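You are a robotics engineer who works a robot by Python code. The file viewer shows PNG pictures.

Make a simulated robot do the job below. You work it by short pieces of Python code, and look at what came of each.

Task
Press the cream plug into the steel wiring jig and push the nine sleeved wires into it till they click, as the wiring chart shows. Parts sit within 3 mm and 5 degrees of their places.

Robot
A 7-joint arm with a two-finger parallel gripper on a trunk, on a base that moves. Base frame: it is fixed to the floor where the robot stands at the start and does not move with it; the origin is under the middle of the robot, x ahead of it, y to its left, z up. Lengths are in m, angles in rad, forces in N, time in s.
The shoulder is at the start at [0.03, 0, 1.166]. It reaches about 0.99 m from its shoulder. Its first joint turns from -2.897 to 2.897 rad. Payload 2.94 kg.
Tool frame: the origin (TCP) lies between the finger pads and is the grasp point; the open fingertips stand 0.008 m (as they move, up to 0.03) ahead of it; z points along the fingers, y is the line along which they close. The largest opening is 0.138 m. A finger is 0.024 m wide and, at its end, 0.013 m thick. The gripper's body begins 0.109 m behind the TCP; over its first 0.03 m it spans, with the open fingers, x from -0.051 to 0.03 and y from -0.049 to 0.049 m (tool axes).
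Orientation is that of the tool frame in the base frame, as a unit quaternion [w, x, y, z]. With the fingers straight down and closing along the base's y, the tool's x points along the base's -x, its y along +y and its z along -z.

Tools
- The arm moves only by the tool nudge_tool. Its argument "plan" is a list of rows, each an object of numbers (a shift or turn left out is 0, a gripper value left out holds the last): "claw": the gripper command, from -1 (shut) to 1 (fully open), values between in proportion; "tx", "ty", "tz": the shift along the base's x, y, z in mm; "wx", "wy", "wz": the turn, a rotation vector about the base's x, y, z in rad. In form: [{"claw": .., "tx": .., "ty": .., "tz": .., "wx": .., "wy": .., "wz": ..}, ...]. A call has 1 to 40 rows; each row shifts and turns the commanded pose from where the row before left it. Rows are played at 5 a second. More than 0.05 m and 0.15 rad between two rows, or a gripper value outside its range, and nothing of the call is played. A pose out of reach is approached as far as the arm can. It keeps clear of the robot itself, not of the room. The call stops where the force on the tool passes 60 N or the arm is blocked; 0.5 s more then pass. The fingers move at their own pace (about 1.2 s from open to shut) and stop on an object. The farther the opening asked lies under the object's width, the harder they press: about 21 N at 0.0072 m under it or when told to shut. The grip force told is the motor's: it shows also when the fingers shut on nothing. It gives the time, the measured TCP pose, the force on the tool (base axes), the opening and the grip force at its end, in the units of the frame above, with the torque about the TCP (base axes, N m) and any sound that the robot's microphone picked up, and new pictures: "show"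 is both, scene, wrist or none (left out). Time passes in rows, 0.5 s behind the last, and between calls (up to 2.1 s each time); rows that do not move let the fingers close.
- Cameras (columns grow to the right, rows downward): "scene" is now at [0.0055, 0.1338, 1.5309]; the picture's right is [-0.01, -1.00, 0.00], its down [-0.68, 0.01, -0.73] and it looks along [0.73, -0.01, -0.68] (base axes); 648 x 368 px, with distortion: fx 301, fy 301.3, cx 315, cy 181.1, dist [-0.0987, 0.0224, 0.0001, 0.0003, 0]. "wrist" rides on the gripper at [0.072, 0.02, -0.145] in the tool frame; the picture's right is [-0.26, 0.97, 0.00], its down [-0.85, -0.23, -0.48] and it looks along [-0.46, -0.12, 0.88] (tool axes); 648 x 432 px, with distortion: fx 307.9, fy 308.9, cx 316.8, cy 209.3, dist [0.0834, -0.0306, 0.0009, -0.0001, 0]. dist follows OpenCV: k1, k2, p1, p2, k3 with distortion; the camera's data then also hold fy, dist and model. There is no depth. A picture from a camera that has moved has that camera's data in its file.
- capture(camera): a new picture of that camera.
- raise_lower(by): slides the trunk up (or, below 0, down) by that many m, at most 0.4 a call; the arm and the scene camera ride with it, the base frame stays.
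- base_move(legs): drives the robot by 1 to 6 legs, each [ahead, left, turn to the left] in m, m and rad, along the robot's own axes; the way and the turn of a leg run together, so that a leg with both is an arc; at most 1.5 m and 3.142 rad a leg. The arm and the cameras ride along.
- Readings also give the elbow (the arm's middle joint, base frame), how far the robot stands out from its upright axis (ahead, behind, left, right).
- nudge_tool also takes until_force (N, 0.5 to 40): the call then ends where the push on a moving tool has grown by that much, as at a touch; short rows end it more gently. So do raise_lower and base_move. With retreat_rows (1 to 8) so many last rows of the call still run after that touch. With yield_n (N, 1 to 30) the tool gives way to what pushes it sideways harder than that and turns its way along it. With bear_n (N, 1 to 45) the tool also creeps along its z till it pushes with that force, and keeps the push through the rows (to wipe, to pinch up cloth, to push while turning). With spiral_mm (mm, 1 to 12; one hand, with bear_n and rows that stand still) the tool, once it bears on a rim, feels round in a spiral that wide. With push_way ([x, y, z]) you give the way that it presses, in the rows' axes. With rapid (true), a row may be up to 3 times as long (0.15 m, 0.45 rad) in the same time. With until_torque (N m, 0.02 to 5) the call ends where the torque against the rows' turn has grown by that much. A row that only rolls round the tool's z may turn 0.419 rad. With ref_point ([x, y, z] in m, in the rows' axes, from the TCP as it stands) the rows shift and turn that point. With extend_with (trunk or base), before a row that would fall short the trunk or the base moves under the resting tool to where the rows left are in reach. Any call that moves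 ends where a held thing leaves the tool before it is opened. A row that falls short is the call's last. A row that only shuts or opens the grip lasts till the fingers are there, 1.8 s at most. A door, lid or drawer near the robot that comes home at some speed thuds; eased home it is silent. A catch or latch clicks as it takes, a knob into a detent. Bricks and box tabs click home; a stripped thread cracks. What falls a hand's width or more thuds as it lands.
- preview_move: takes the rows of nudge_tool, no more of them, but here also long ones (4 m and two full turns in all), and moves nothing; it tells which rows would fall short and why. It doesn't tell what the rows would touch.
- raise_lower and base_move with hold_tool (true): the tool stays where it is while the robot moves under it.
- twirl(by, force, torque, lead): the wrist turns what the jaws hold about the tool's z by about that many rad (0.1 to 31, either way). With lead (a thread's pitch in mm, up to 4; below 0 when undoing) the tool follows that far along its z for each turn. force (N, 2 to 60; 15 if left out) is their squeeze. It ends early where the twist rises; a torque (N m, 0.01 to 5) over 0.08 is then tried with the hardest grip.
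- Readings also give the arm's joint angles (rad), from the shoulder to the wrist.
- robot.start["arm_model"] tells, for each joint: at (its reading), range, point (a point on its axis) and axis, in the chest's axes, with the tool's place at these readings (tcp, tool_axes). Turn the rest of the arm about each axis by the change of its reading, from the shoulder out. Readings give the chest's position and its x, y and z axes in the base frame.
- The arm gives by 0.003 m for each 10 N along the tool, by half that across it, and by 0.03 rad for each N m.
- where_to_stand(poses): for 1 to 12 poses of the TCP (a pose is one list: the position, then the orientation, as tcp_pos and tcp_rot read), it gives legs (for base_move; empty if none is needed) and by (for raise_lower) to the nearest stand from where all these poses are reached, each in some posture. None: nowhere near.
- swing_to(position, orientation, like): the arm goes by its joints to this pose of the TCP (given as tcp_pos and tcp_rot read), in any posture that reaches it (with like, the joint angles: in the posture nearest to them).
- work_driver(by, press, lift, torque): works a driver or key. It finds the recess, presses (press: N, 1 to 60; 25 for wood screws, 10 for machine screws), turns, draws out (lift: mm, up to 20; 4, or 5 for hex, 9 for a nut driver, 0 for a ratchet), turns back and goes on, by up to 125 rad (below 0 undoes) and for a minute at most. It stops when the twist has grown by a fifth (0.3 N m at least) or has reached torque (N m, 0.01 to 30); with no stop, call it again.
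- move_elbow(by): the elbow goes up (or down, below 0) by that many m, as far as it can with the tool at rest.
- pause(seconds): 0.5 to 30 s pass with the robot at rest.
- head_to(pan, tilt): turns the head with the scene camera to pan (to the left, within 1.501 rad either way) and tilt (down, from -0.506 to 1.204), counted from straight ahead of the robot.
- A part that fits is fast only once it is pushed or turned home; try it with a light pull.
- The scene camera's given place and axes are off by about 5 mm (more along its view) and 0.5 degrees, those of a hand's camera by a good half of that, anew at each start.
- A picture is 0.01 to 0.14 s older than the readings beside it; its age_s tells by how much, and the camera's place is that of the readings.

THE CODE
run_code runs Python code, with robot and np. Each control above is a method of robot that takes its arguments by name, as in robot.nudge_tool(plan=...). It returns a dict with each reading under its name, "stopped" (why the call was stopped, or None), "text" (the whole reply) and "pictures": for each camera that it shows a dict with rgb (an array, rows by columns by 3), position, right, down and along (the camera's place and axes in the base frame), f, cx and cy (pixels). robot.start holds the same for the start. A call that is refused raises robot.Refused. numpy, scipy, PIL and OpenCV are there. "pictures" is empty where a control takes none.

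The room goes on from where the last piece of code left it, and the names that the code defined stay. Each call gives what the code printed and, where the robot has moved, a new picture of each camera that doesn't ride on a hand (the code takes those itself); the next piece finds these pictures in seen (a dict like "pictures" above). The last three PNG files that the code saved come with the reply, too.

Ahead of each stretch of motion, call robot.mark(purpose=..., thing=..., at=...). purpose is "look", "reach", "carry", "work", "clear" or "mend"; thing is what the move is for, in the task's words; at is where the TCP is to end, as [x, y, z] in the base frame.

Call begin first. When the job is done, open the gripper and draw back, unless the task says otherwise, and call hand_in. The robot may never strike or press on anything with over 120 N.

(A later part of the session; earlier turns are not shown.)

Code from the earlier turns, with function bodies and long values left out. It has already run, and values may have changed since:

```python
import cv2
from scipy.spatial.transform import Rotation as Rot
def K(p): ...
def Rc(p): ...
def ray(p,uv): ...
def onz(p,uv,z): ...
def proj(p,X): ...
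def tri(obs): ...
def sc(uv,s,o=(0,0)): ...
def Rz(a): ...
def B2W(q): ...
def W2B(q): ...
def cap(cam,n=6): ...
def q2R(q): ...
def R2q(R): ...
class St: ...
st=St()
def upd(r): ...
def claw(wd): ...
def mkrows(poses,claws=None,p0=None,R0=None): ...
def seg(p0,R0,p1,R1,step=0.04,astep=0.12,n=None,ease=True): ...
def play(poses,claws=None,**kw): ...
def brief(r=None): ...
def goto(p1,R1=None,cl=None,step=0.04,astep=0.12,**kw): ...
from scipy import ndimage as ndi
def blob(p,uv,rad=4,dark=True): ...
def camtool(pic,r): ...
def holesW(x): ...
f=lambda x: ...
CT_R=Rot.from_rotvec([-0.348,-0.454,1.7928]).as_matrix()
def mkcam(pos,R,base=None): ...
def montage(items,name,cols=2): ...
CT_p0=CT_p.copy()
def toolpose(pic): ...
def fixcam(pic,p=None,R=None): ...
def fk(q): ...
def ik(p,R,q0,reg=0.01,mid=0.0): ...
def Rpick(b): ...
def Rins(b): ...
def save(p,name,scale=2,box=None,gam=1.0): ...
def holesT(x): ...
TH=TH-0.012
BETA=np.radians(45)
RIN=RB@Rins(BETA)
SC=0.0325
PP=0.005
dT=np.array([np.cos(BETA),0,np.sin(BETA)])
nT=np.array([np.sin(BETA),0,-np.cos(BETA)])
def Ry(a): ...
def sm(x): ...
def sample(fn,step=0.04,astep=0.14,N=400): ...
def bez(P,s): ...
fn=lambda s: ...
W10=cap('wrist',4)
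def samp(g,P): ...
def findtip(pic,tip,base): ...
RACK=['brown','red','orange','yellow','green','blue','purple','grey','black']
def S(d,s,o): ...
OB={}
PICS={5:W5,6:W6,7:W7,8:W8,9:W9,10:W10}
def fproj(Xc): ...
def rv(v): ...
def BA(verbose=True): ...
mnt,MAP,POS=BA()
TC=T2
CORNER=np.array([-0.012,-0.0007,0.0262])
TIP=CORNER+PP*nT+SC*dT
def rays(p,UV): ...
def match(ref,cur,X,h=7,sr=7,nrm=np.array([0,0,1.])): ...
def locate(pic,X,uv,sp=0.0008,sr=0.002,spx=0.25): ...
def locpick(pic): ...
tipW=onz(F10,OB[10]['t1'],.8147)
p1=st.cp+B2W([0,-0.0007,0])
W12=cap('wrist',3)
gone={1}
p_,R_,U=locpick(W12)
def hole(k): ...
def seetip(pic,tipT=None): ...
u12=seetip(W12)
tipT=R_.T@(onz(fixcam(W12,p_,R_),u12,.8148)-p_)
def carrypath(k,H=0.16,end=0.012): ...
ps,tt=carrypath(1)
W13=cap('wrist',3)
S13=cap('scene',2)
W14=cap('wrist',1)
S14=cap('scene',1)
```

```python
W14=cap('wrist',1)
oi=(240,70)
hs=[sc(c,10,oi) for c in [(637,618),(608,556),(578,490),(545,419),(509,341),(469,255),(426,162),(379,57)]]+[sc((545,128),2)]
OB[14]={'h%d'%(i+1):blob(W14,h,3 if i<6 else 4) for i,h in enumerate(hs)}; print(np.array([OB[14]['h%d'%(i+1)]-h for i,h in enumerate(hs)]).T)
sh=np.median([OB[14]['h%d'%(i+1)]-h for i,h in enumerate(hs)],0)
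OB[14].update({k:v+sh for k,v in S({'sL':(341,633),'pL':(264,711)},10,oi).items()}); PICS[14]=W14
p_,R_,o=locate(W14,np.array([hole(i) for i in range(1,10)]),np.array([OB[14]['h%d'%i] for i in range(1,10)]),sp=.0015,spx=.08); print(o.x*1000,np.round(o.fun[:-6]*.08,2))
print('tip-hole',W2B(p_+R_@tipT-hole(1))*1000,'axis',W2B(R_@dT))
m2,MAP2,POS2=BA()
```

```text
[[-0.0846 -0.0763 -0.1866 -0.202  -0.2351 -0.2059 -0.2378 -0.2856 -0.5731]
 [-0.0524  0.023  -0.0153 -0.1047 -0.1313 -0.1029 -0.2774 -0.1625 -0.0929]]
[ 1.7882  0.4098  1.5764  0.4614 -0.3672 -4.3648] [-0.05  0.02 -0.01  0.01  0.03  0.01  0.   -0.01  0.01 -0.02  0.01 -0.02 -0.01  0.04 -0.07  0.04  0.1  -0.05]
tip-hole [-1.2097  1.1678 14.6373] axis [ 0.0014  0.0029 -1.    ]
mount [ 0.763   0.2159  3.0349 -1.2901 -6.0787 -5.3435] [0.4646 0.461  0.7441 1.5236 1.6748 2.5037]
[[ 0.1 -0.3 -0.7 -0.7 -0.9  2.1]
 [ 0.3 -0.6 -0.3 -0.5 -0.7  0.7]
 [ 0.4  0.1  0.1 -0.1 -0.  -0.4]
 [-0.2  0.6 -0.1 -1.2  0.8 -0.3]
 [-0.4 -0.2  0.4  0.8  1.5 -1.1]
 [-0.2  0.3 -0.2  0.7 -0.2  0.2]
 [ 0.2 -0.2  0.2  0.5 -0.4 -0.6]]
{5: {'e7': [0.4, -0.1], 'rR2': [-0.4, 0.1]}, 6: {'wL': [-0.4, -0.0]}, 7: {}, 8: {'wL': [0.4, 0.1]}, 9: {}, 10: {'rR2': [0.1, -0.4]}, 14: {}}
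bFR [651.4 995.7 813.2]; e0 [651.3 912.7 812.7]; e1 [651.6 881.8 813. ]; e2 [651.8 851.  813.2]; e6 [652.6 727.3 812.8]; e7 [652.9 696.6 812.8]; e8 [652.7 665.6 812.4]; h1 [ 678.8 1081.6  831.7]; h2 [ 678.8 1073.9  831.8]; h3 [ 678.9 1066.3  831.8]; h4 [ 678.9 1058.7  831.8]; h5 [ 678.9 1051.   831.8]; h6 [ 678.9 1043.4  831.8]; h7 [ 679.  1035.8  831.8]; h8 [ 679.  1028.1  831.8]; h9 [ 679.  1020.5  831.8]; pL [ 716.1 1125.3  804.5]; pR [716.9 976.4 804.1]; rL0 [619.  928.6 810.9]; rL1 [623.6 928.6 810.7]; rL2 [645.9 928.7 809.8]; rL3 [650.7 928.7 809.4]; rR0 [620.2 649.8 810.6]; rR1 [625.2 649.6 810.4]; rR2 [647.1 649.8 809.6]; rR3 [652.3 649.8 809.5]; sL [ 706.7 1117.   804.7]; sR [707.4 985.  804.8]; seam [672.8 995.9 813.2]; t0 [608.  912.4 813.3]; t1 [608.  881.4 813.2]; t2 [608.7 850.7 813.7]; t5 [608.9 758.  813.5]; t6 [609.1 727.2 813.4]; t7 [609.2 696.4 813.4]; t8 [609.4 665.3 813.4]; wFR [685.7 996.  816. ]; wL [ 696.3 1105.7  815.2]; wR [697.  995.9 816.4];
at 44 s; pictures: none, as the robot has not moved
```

```python
T3=mkcam(CT_p0+m2[:3],rv(m2[3:])@CT_R)
conv=lambda X:T3['position']+Rc(T3)@Rc(TC).T@(X-TC['position'])
CORNER=conv(CORNER); tipT=conv(tipT); TC=T3; TIP=CORNER+PP*nT+SC*dT; MAP=MAP2; POS=POS2
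TH+=0.004; RB=Rz(TH); RPK=RB@Rpick(BETA); RIN=RB@Rins(BETA)
F10=fixcam(W10,*POS[10]); ZT=.8134
for i in range(9): MAP['t%d'%i]=onz(F10,OB[10]['t%d'%i],ZT)
MAP['sFR']=onz(F10,OB[10]['sFR'],.8048); MAP['pFR']=onz(F10,OB[10]['pFR'],.8041)
pk,Rk,U=locpick(W12); print(CORNER,tipT,Rk.T@(onz(fixcam(W12,pk,Rk),u12,ZT)-pk))
def locins(pic,k0,quiet=False):
    cur=fixcam(pic); ks=list(range(k0,10)); X=np.array([hole(i) for i in ks]); P=proj(cur,X); g=ndi.gaussian_filter(pic['rgbf'][...,0],1.2)-ndi.gaussian_filter(pic['rgbf'][...,0],3)
    yy,xx=np.mgrid[-4:4.1:.5,-5:5.1:.5]; D=np.c_[xx.ravel(),yy.ravel()]; sh=D[samp(g,P[None]+D[:,None]).sum(1).argmin()]
    U=np.array([blob(pic,u+sh,3 if np.linalg.norm(x-cur['position'])>.172 else 4) for u,x in zip(P,X)])
    p,R,o=locate(pic,X,U,spx=.08)
    if not quiet: print('loc',np.round(o.x*1000,1),'res',np.round(np.abs(o.fun[:-6]*.08).max(),2))
    return p,R
p_,R_=locins(W14,1); e=p_+R_@tipT-hole(1); print(W2B(e)*1000,W2B(R_@dT))
robot.mark(purpose='work',thing='red wire',at=list(hole(1)-RIN@TIP-[0,0,.01]))
ps=seg(st.cp,st.cR,st.cp-e+[0,0,.003],st.cR,n=2); play(ps+[ps[-1]]); brief()
W15=cap('wrist',1); p_,R_=locins(W15,2); e=p_+R_@tipT-hole(1); print(W2B(e)*1000,W2B(R_@dT)); save(W15,'a.png',14,(265,100,355,190))
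```

```text
loc 14 [-0.2  0.3 -0.8  0.4 -1.3 -0.4] res [0.3 0.3 0.1 0.3 0.2 0.2 0.  0.2 0.1 0.1 0.1 0.  0.2 0.1]
[-0.0129 -0.0007  0.0276] [ 0.0134 -0.0011  0.047 ] [ 0.0135 -0.0011  0.0468]
loc [ 0.1 -0.2  0.3  0.3 -0.2 -0.7] res 0.08
[-1.2215  1.3701 14.5124] [ 0.0014  0.0027 -1.    ]
t 44.5 B [0.6833 1.0552 0.8769] err mm [-1.4 -0.1  0.7] rot [ 0.004  0.001 -0.004] F [ 0.3 -0.4  0.9] w 0.0059 20.3 stop None {"joints allow a turn about the tool's z of": [5.585, -2.269]}
loc [ 0.3 -0.9 -0.3  0.5 -0.4 -2.3] res 0.08
[0.5771 0.4722 2.4744] [ 0.      0.0049 -1.    ]
at 45 s; pictures: scene, a.png
```

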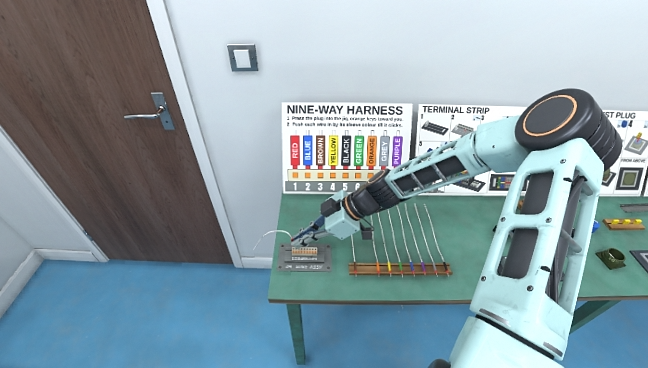

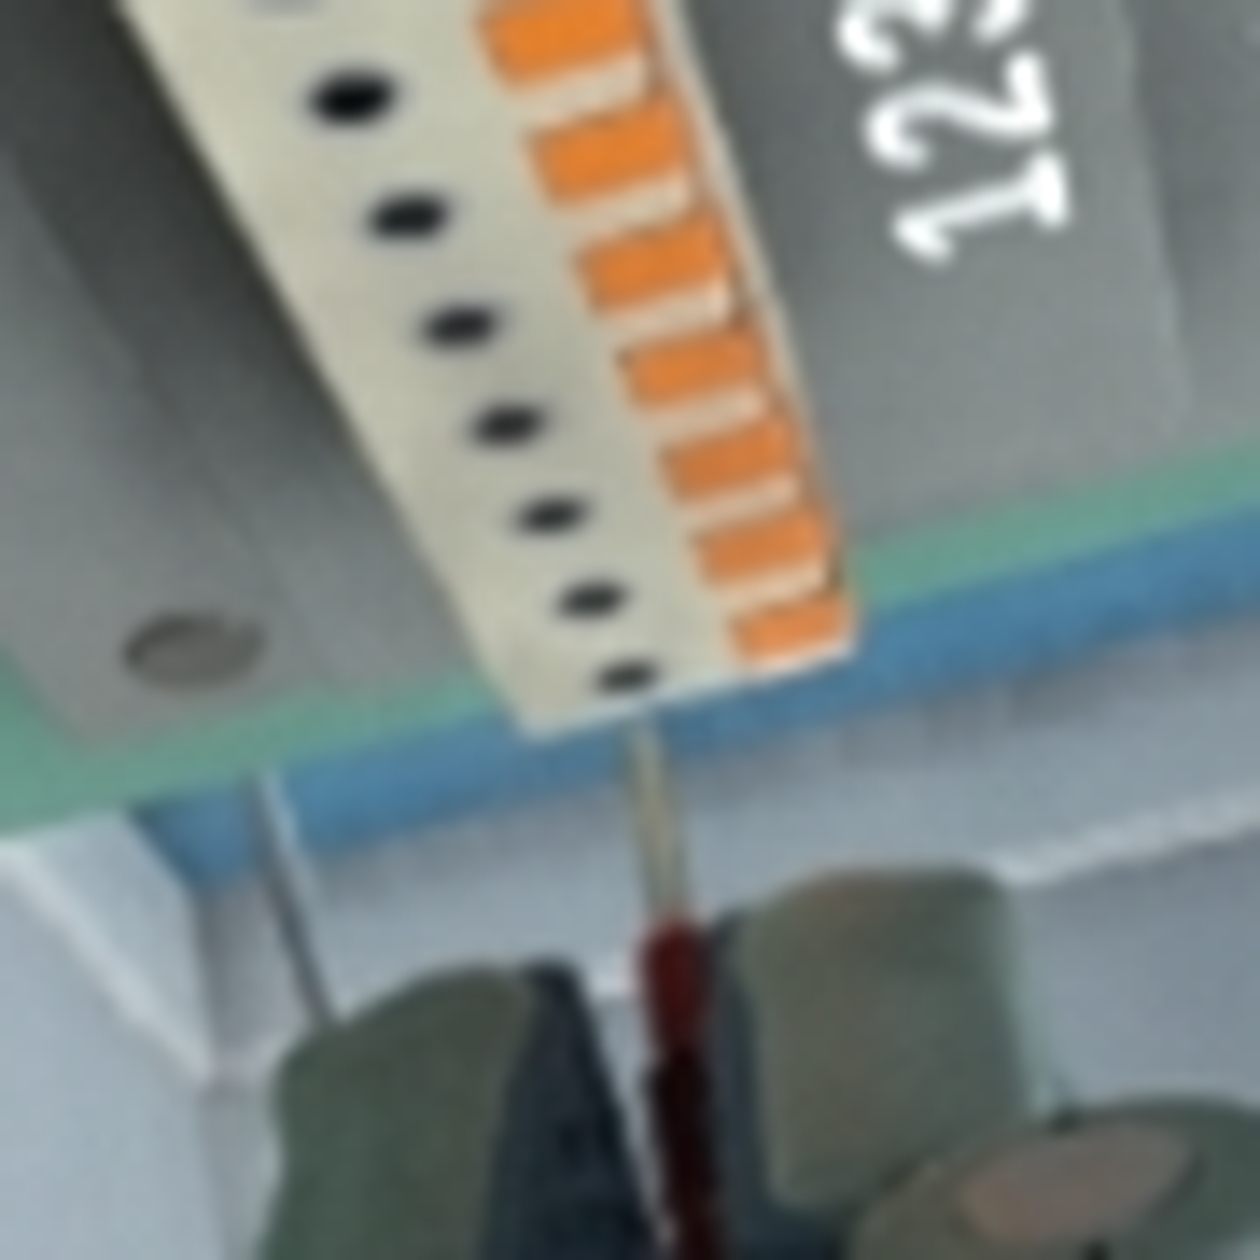

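```python
p1=st.cp-np.r_[e[:2],0.001]
play([(p1,st.cR),(p1-[0,0,.003],st.cR),(p1-[0,0,.006],st.cR)],until_force=3); brief()
W16=cap('wrist',1); p_,R_=locins(W16,3); e=p_+R_@tipT-hole(1); print(W2B(e)*1000,W2B(R_@dT)); save(W16,'a.png',14,(265,100,355,190))
```

```text
t 45.7 B [0.6822 1.0553 0.8713] err mm [-1.9  0.5  2.1] rot [ 0.007  0.001 -0.004] F [0.4 1.  3.2] w 0.0059 19.8 stop None {"joints allow a turn about the tool's z of": [5.585, -2.094]}
loc [-1.2 -0.3  0.8  2.  -0.7 -1.7] res 0.09
[ 0.1178 -0.6643 -2.551 ] [ 0.001   0.0073 -1.    ]
at 46 s; pictures: scene, a.png
```

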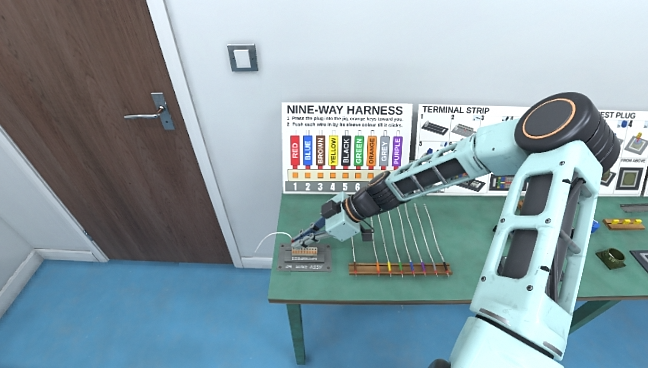

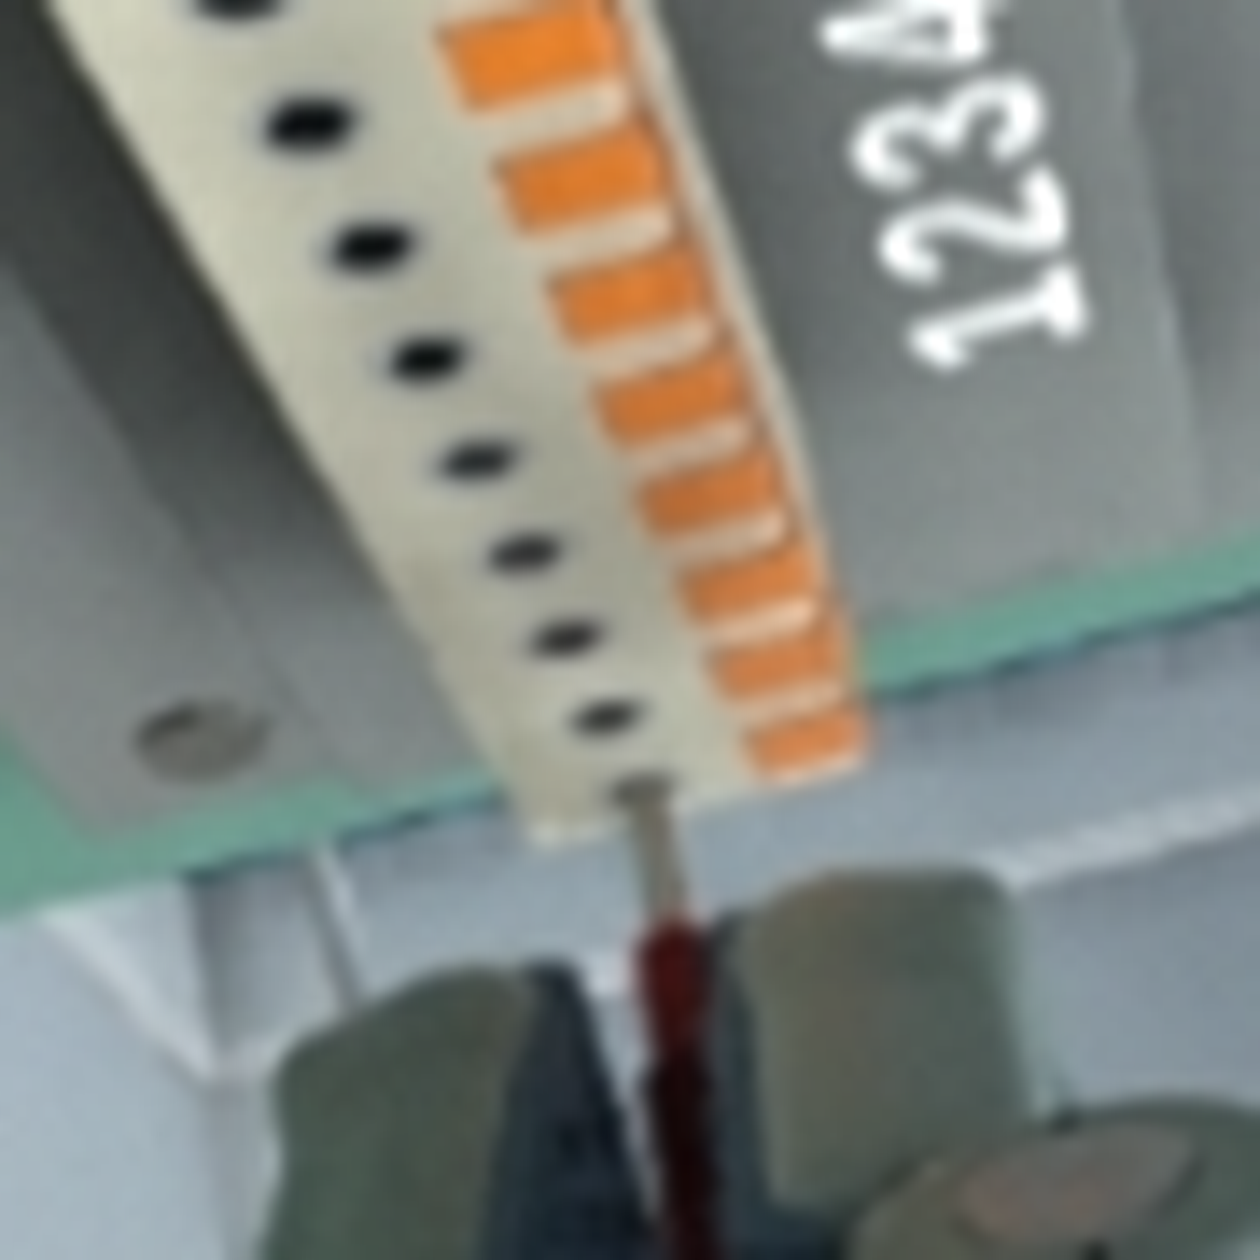

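```python
p1=st.cp.copy()
play([(p1+B2W([0,.0001*i,-.0024*i]),st.cR) for i in range(1,5)],until_force=10); brief()
W17=cap('wrist',1); p_,R_=locins(W17,3); e=p_+R_@tipT-hole(1); print(W2B(e)*1000,W2B(R_@dT)); save(W17,'a.png',14,(265,100,355,190))
```

```text
t 46.9 B [0.6821 1.0552 0.8639] err mm [-2.  -0.1  4.3] rot [ 0.012 -0.003 -0.007] F [-0.6 -1.3  9.3] w 0.0059 20.0 stop None {"joints allow a turn about the tool's z of": [5.76, -2.094], 'heard': 'snap'}
loc [-1.1  0.3 -0.3  0.6 -0.1 -4.3] res 0.08
[ -0.1466  -0.4232 -10.4473] [ 0.0018  0.011  -0.9999]
at 47 s; pictures: scene, a.png
```

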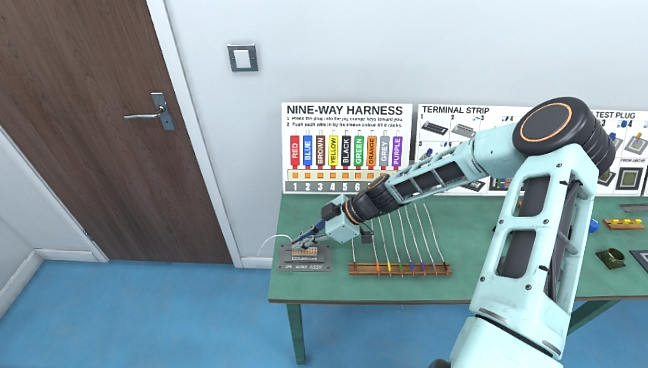

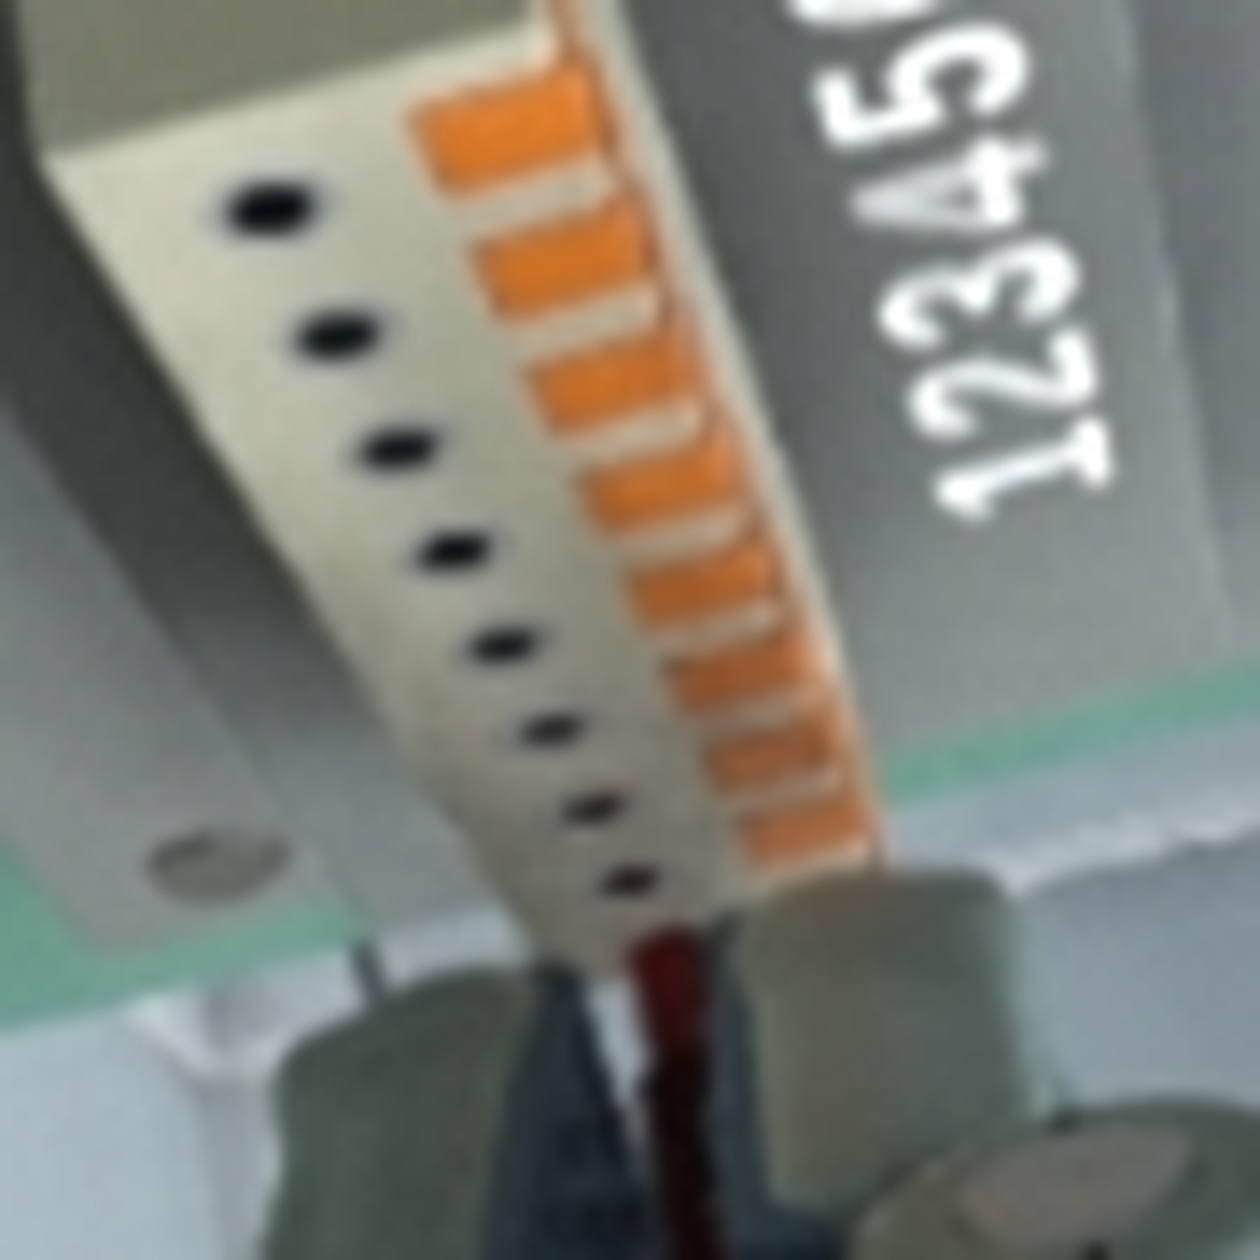

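```python
def pull(up):
    z0=st.p[2]; p1=st.cp.copy(); play([(p1+[0,0,up*.6],st.cR),(p1+[0,0,up],st.cR)]); brief(); print('rose',(st.p[2]-z0)*1000)
    return st.r['force'][2]<-1.2 and st.p[2]-z0<.0015
OPEN=claw(0.018)
def release(name):
    p1=st.cp-[0,0,.0012]; R=st.cR.copy(); back=B2W([0,-.8,.6])
    robot.mark(purpose='clear',thing=name+' wire',at=list(p1+back*.022))
    play([(p1,R),(p1,R),(p1+back*.006,R),(p1+back*.022,R)],[None,OPEN,None,None]); brief()
def topick(i,off=np.zeros(3)):
    g=MAP['t%d'%i]+off; robot.mark(purpose='reach',thing=RACK[i]+' wire',at=list(g-RPK@TIP))
    a=st.cp+st.cR@TIP; b=g-RPK[:,2]*.02; Ra=st.cR.copy(); wv=Rot.from_matrix(RPK@Ra.T).as_rotvec()
    def fn(s):
        R=rv(wv*sm((s-.02)/.93))@Ra
        return bez([a,a+B2W([0,-.06,.06]),b+B2W([.02,0,.07]),b],s)-R@TIP,R
    ps,tt=sample(fn); play(ps+[ps[-1]]); brief(); print(st.r['joint angles'])
ok=pull(.0052); print(ok)
if ok:
    release('red'); Wr=cap('wrist',1); save(Wr,'a.png',6,(220,40,400,220))
    topick(5); Wh=cap('wrist',1); p_,R_,U=locpick(Wh); print(W2B(MAP['t5']-p_-R_@TIP)*1000,W2B(Rot.from_matrix(RPK@R_.T).as_rotvec())); save(Wh,'b.png',2)
```

```text
t 47.6 B [0.6821 1.0555 0.8642] err mm [-1.9  0.2 -0.6] rot [ 0.003 -0.001 -0.006] F [ 1.  -0.9 -5. ] w 0.0059 19.7 stop None {"joints allow a turn about the tool's z of": [5.76, -2.094]}
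rose 0.29999999999996696
True
t 49.2 B [0.681  1.0375 0.878 ] err mm [-3.  -0.1  1.2] rot [ 0.003 -0.001 -0.006] F [ 0.3  0.4 -0.2] w 0.0177 0.0 stop None {"joints allow a turn about the tool's z of": [5.76, -2.094]}
t 53.4 B [0.6675 0.7568 0.8505] err mm [-1.4  0.6 -0.7] rot [-0.001 -0.005  0.   ] F [ 0.7  0.2 -1.3] w 0.0177 0.0 stop None {"joints allow a turn about the tool's z of": [3.665, -3.142]}
[0.124, 1.234, -0.155, 1.082, 0.003, 1.597, -0.204]
loc 12 [-0.9 -0.2 -0.9  1.8 -0.9 -0.4] res [0.2 0.4 0.1 0.1 0.3 0.2 0.3 0.3 0.1 0.4 0.2 0.7]
[-11.5349  -1.5189 -13.2665] [-0.      0.0057 -0.0003]
at 53 s; pictures: scene, a.png, b.png
```

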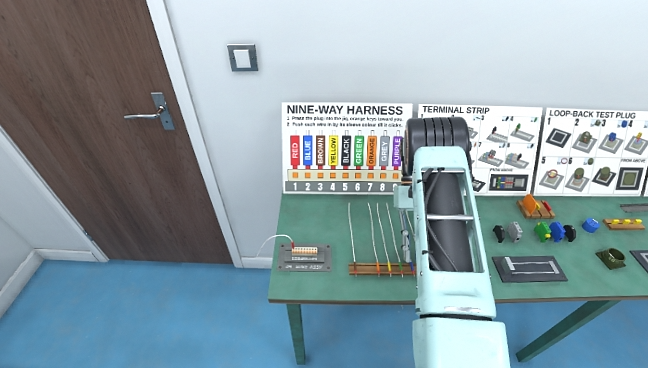

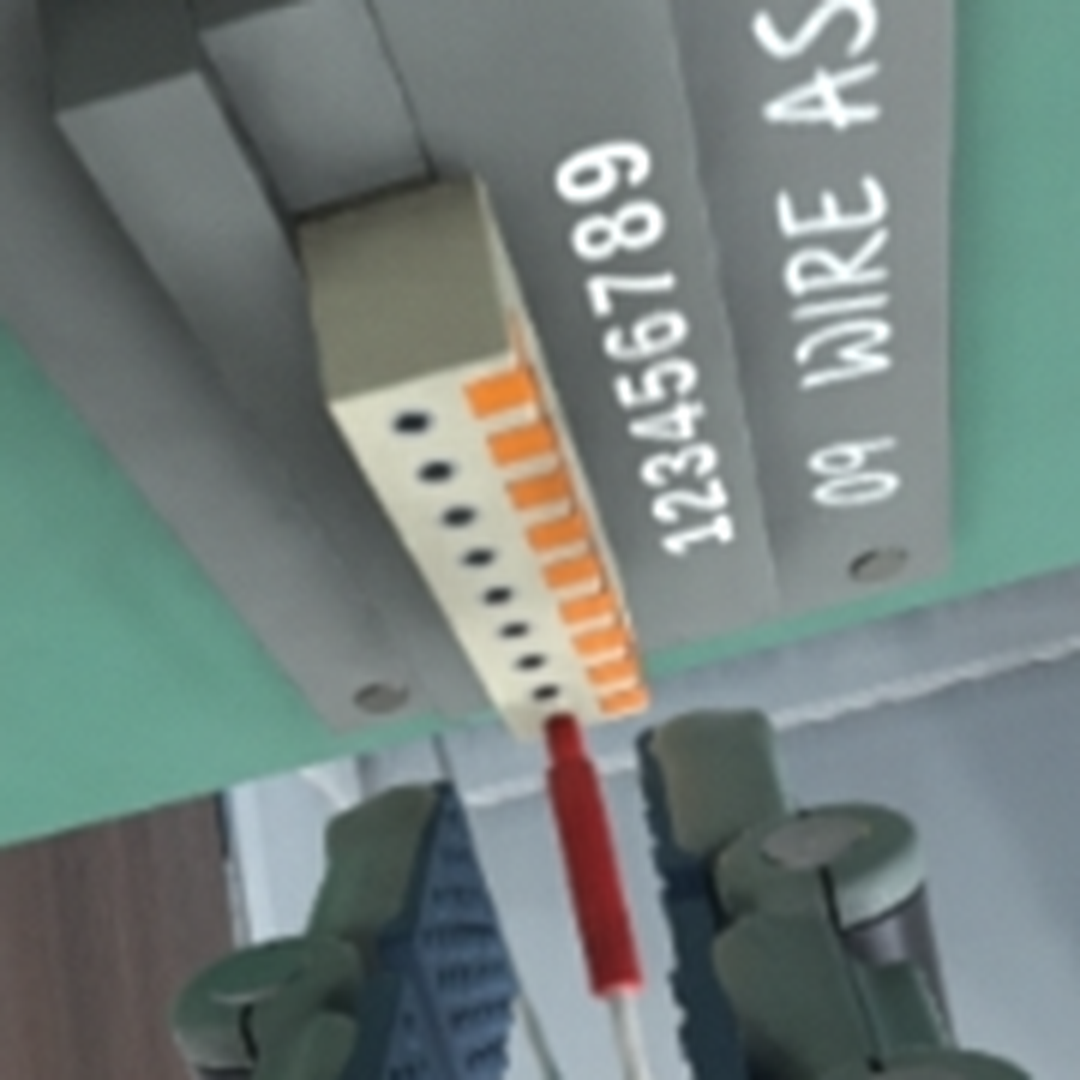

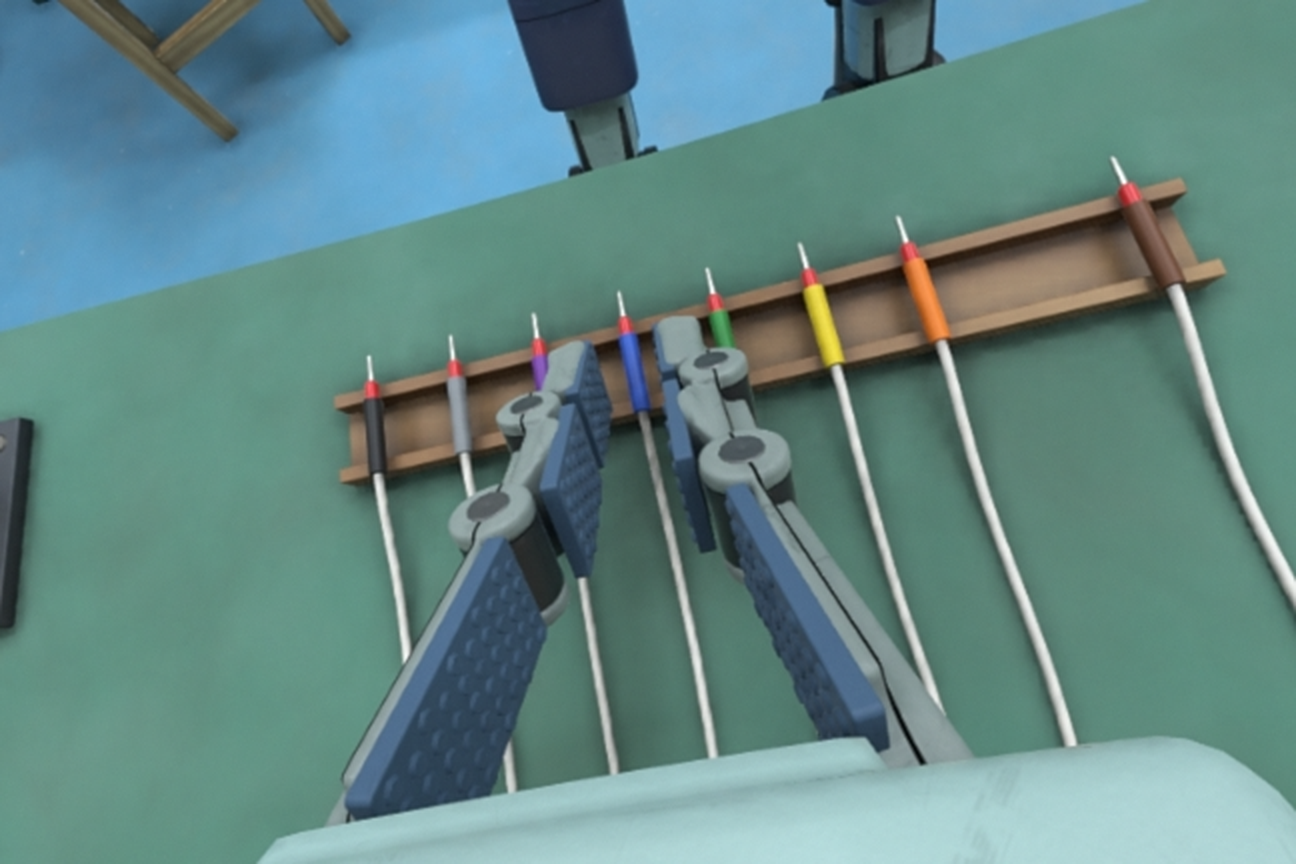

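```python
def grip(i,pic):
    global tipT,utip,Wg
    p_,R_,U=locpick(pic); cur=fixcam(pic,p_,R_); t=MAP['t%d'%i]
    t2=onz(cur,findtip(pic,proj(cur,t)[0],proj(cur,t+B2W([.01,0,0]))[0]),ZT); print('wire moved',W2B(t2-t)*1000); assert np.linalg.norm(t2-t)<.002
    dR=Rot.from_matrix(RPK@R_.T).as_rotvec()*.6; dp=t2-rv(dR)@R_@TIP-p_+B2W([-.0003,0,0])
    ps=seg(st.cp,st.cR,st.cp+dp,rv(dR)@st.cR,n=3); play(ps); brief()
    w=cap('wrist',1); p_,R_,U=locpick(w); e=t2-p_-R_@TIP; print('tip err',W2B(e)*1000); assert np.linalg.norm(e)<.003
    p1=st.cp+e*.7; play([(p1,st.cR),(p1,st.cR)],[None,-1]); brief(); gone.add(i)
    Wg=cap('wrist',1); p_,R_,U=locpick(Wg); utip=seetip(Wg); tipT=R_.T@(onz(fixcam(Wg,p_,R_),utip,ZT)-p_); d=tipT-TIP
    print('grip: along, side, deeper',d@dT*1000,d[1]*1000,d@nT*1000,utip)
    assert .005<st.r['gripper_width']<.007
grip(5,Wh); save(Wg,'a.png',8,(250,130,390,250),.8)
```

```text
loc 12 [-0.9 -0.2 -0.9  1.8 -0.9 -0.4] res [0.2 0.4 0.1 0.1 0.3 0.2 0.3 0.3 0.1 0.4 0.2 0.7]
wire moved [0.1065 0.1273 0.    ]
t 54.8 B [0.6548 0.7554 0.8384] err mm [-2.4  0.6  0.7] rot [-0.001 -0.008  0.002] F [ 0.4 -1.7  0.7] w 0.0177 0.1 stop None {"joints allow a turn about the tool's z of": [3.665, -3.316]}
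loc 11 [-1.7  0.5  0.2  1.   0.4  0.1] res [0.2 0.6 0.1 0.1 0.1 0.1 0.  0.2 0.2 0.2 0.5]
tip err [ 0.8768  0.0203 -0.9952]
t 55.5 B [0.6547 0.7555 0.8386] err mm [-3.2  0.7  1.6] rot [ 0.    -0.003  0.002] F [-0.6 -0.9  0.3] w 0.0061 19.6 stop None {"joints allow a turn about the tool's z of": [3.665, -3.316]}
loc 10 [ 0.3  1.6 -1.7  1.4 -0.2 -1.3] res [0.2 0.1 0.  0.3 0.3 0.1 0.3 0.3 0.1 0.5]
grip: along, side, deeper 0.001368391311999253 0.017041031652463068 -1.0573625518620255 [310.2921 152.2696]
at 56 s; pictures: scene, a.png
```

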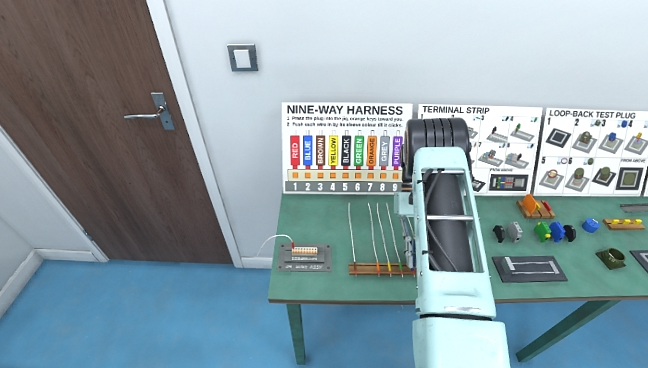

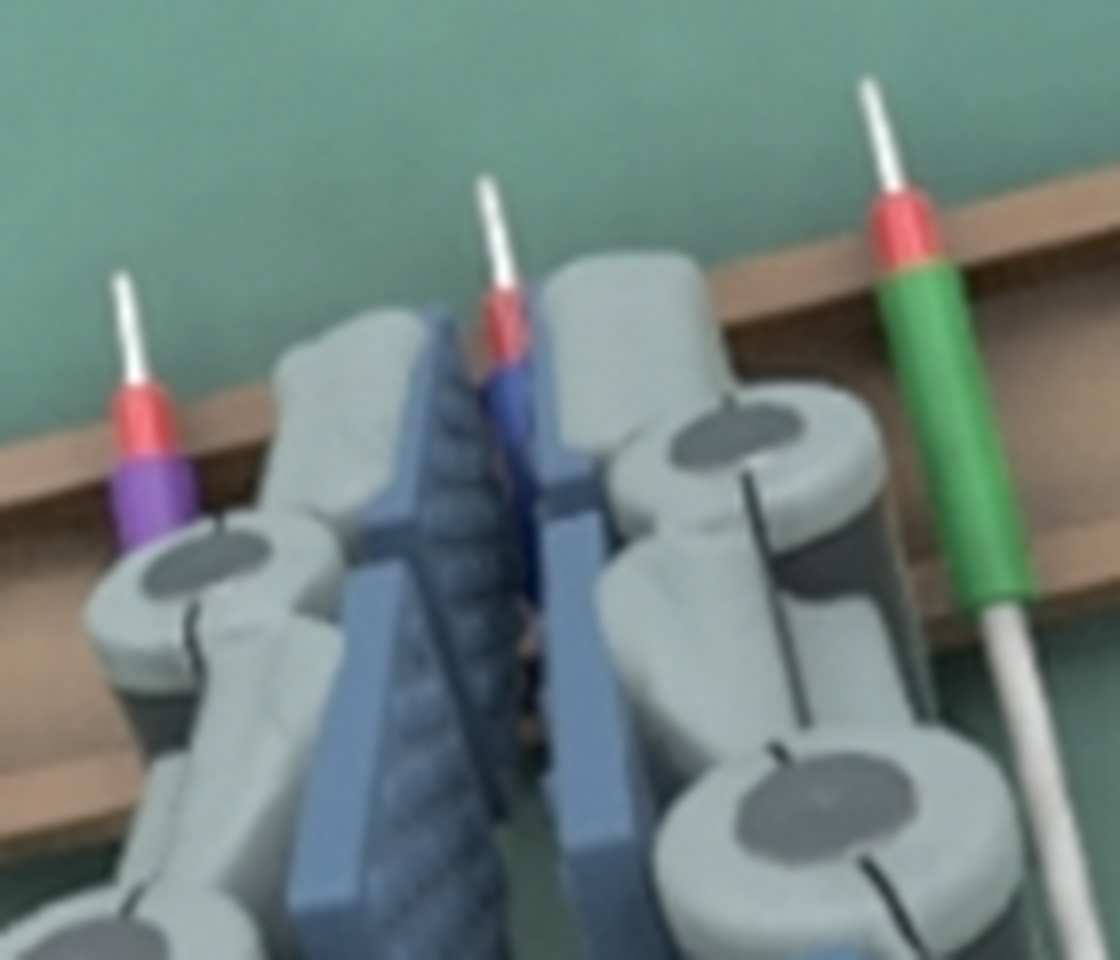

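```python
def carry(name,k,H=0.17):
    robot.mark(purpose='carry',thing=name+' wire',at=list(hole(k)-RIN@tipT))
    a=st.cp+st.cR@tipT; b=hole(k)+B2W([.0015,-.0015,.010]); Ra=st.cR.copy(); Re=rv(B2W([-.005,0,0.003]))@RIN; wv=Rot.from_matrix(Re@Ra.T).as_rotvec()
    def fn(s):
        R=rv(wv*sm((s-.05)/.85))@Ra
        return bez([a,a+[0,0,H*1.35],b+B2W([0,-.05,H*.95]),b+B2W([0,-.012,.02]),b],s)-R@tipT,R
    ps,tt=sample(fn); play(ps+[ps[-1]]); brief(); print(st.r['joint angles'])
def look(k,k0,name='a.png'):
    global Wi
    Wi=cap('wrist',1); p_,R_=locins(Wi,k0); e=p_+R_@tipT-hole(k); print('tip-hole',W2B(e)*1000,W2B(R_@dT))
    save(Wi,name,12,(265,100,355,190),.8); im=cv2.imread(name); u=(proj(TC,tipT)[0]-[265,100]+.5)*12
    for sg in(-1,1): cv2.line(im,(int(u[0]+sg*25),int(u[1]-sg*5)),(int(u[0]+sg*50),int(u[1]-sg*10)),(0,255,0),1)
    cv2.imwrite(name,im); return e
carry('blue',2); e=look(2,2); save(cap('scene',1),'b.png',6,(230,170,460,310))
```

```text
t 58.5 B [0.6806 0.9655 0.9935] err mm [0. 0. 0.] rot [0. 0. 0.] F [ 0.3 -0.4 -0.1] w 0.0001 17.1 stop stopped in row 13: the held thing left the tool; the commanded pose is now the measured one {"joints allow a turn about the tool's z of": [4.538, -2.967], 'stopped in row 13': 'the held thing left the tool; the commanded pose is now the measured one'}
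[0.223, 0.52, 0.253, 1.831, 0.297, 0.951, -1.136]
loc [ 0.3 -0.4 -0.7 -1.8  0.3  3.1] res 4.14
tip-hole [-17.0173 -99.2494 116.3147] [-0.4972 -0.3119 -0.8097]
at 60 s; pictures: scene, a.png, b.png
```

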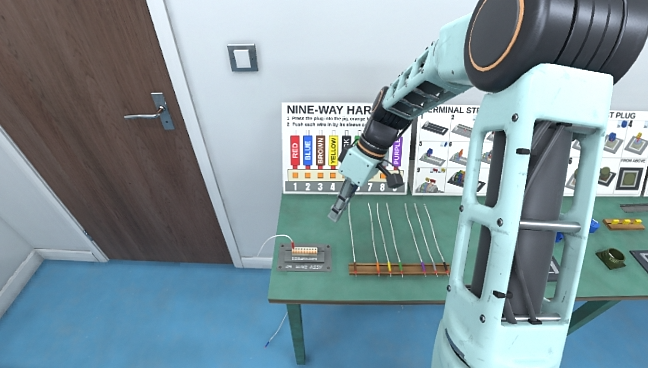

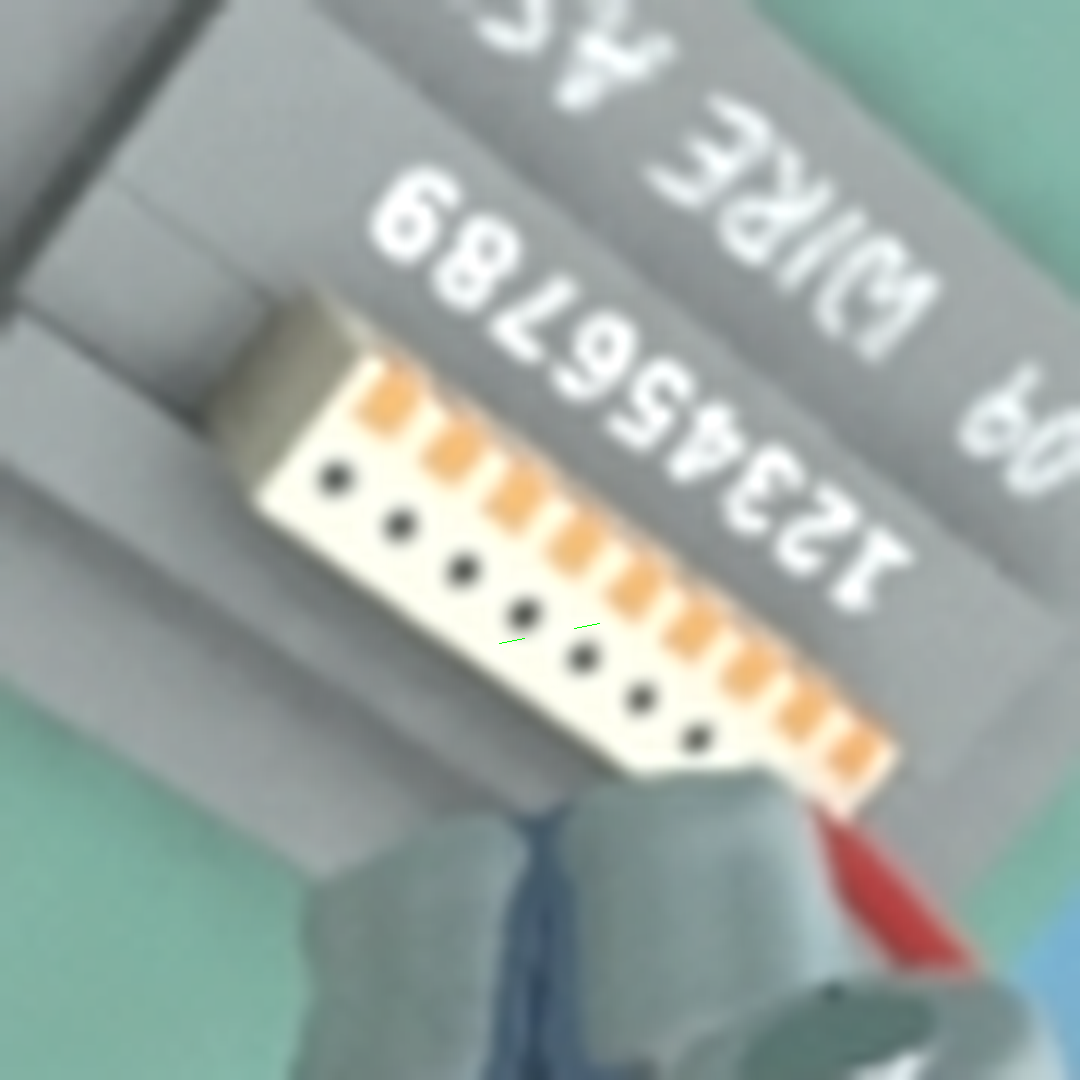

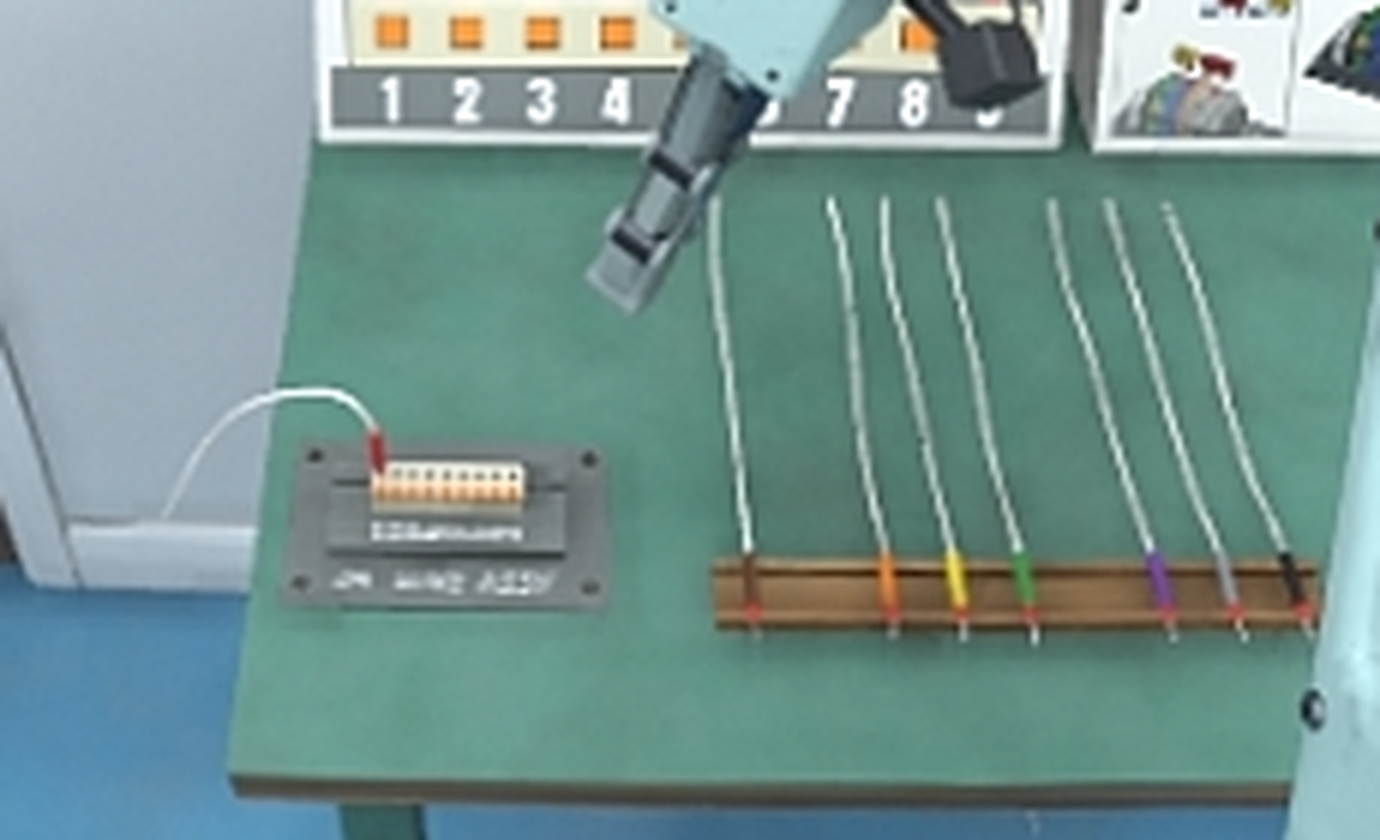

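```python
Sf=cap('scene',2); Wf=cap('wrist',1); save(Sf,'a.png',12,(240,280,340,368)); save(Wf,'b.png',2.5)
print(st.r['text'])
```

```text
t: 58.5
tcp_pos: [1.0472, 0.5466, 0.9935]
tcp_rot: [0.069, -0.246, 0.95, 0.178]
force: [0.1, -0.5, -0.1]
ft_torque: [0.0, -0.01, 0.03]
gripper_width: 0.0001
gripper_force: 17.1
joint angles: [0.223, 0.52, 0.253, 1.831, 0.297, 0.951, -1.136]
elbow: [0.775, 0.5432, 1.4624]
joints allow a turn about the tool's z of: [4.538, -2.967]
trunk travel left (down, up): [-0.387, 0.067]
robot x, y, heading: [0.5788, 0.6718, -0.445]
stands out: [0.557, 0.283, 0.283, 0.283]
chest position: [0.5779, 0.6748, 1.1663]
chest axes: [[0.9034, -0.4288, 0.0003], [0.4288, 0.9034, -0.0002], [-0.0001, 0.0003, 1.0]]
head pan, tilt: [-0.012, 0.75]
stopped in row 13: the held thing left the tool; the commanded pose is now the measured one
at 63 s; pictures: a.png, b.png
```

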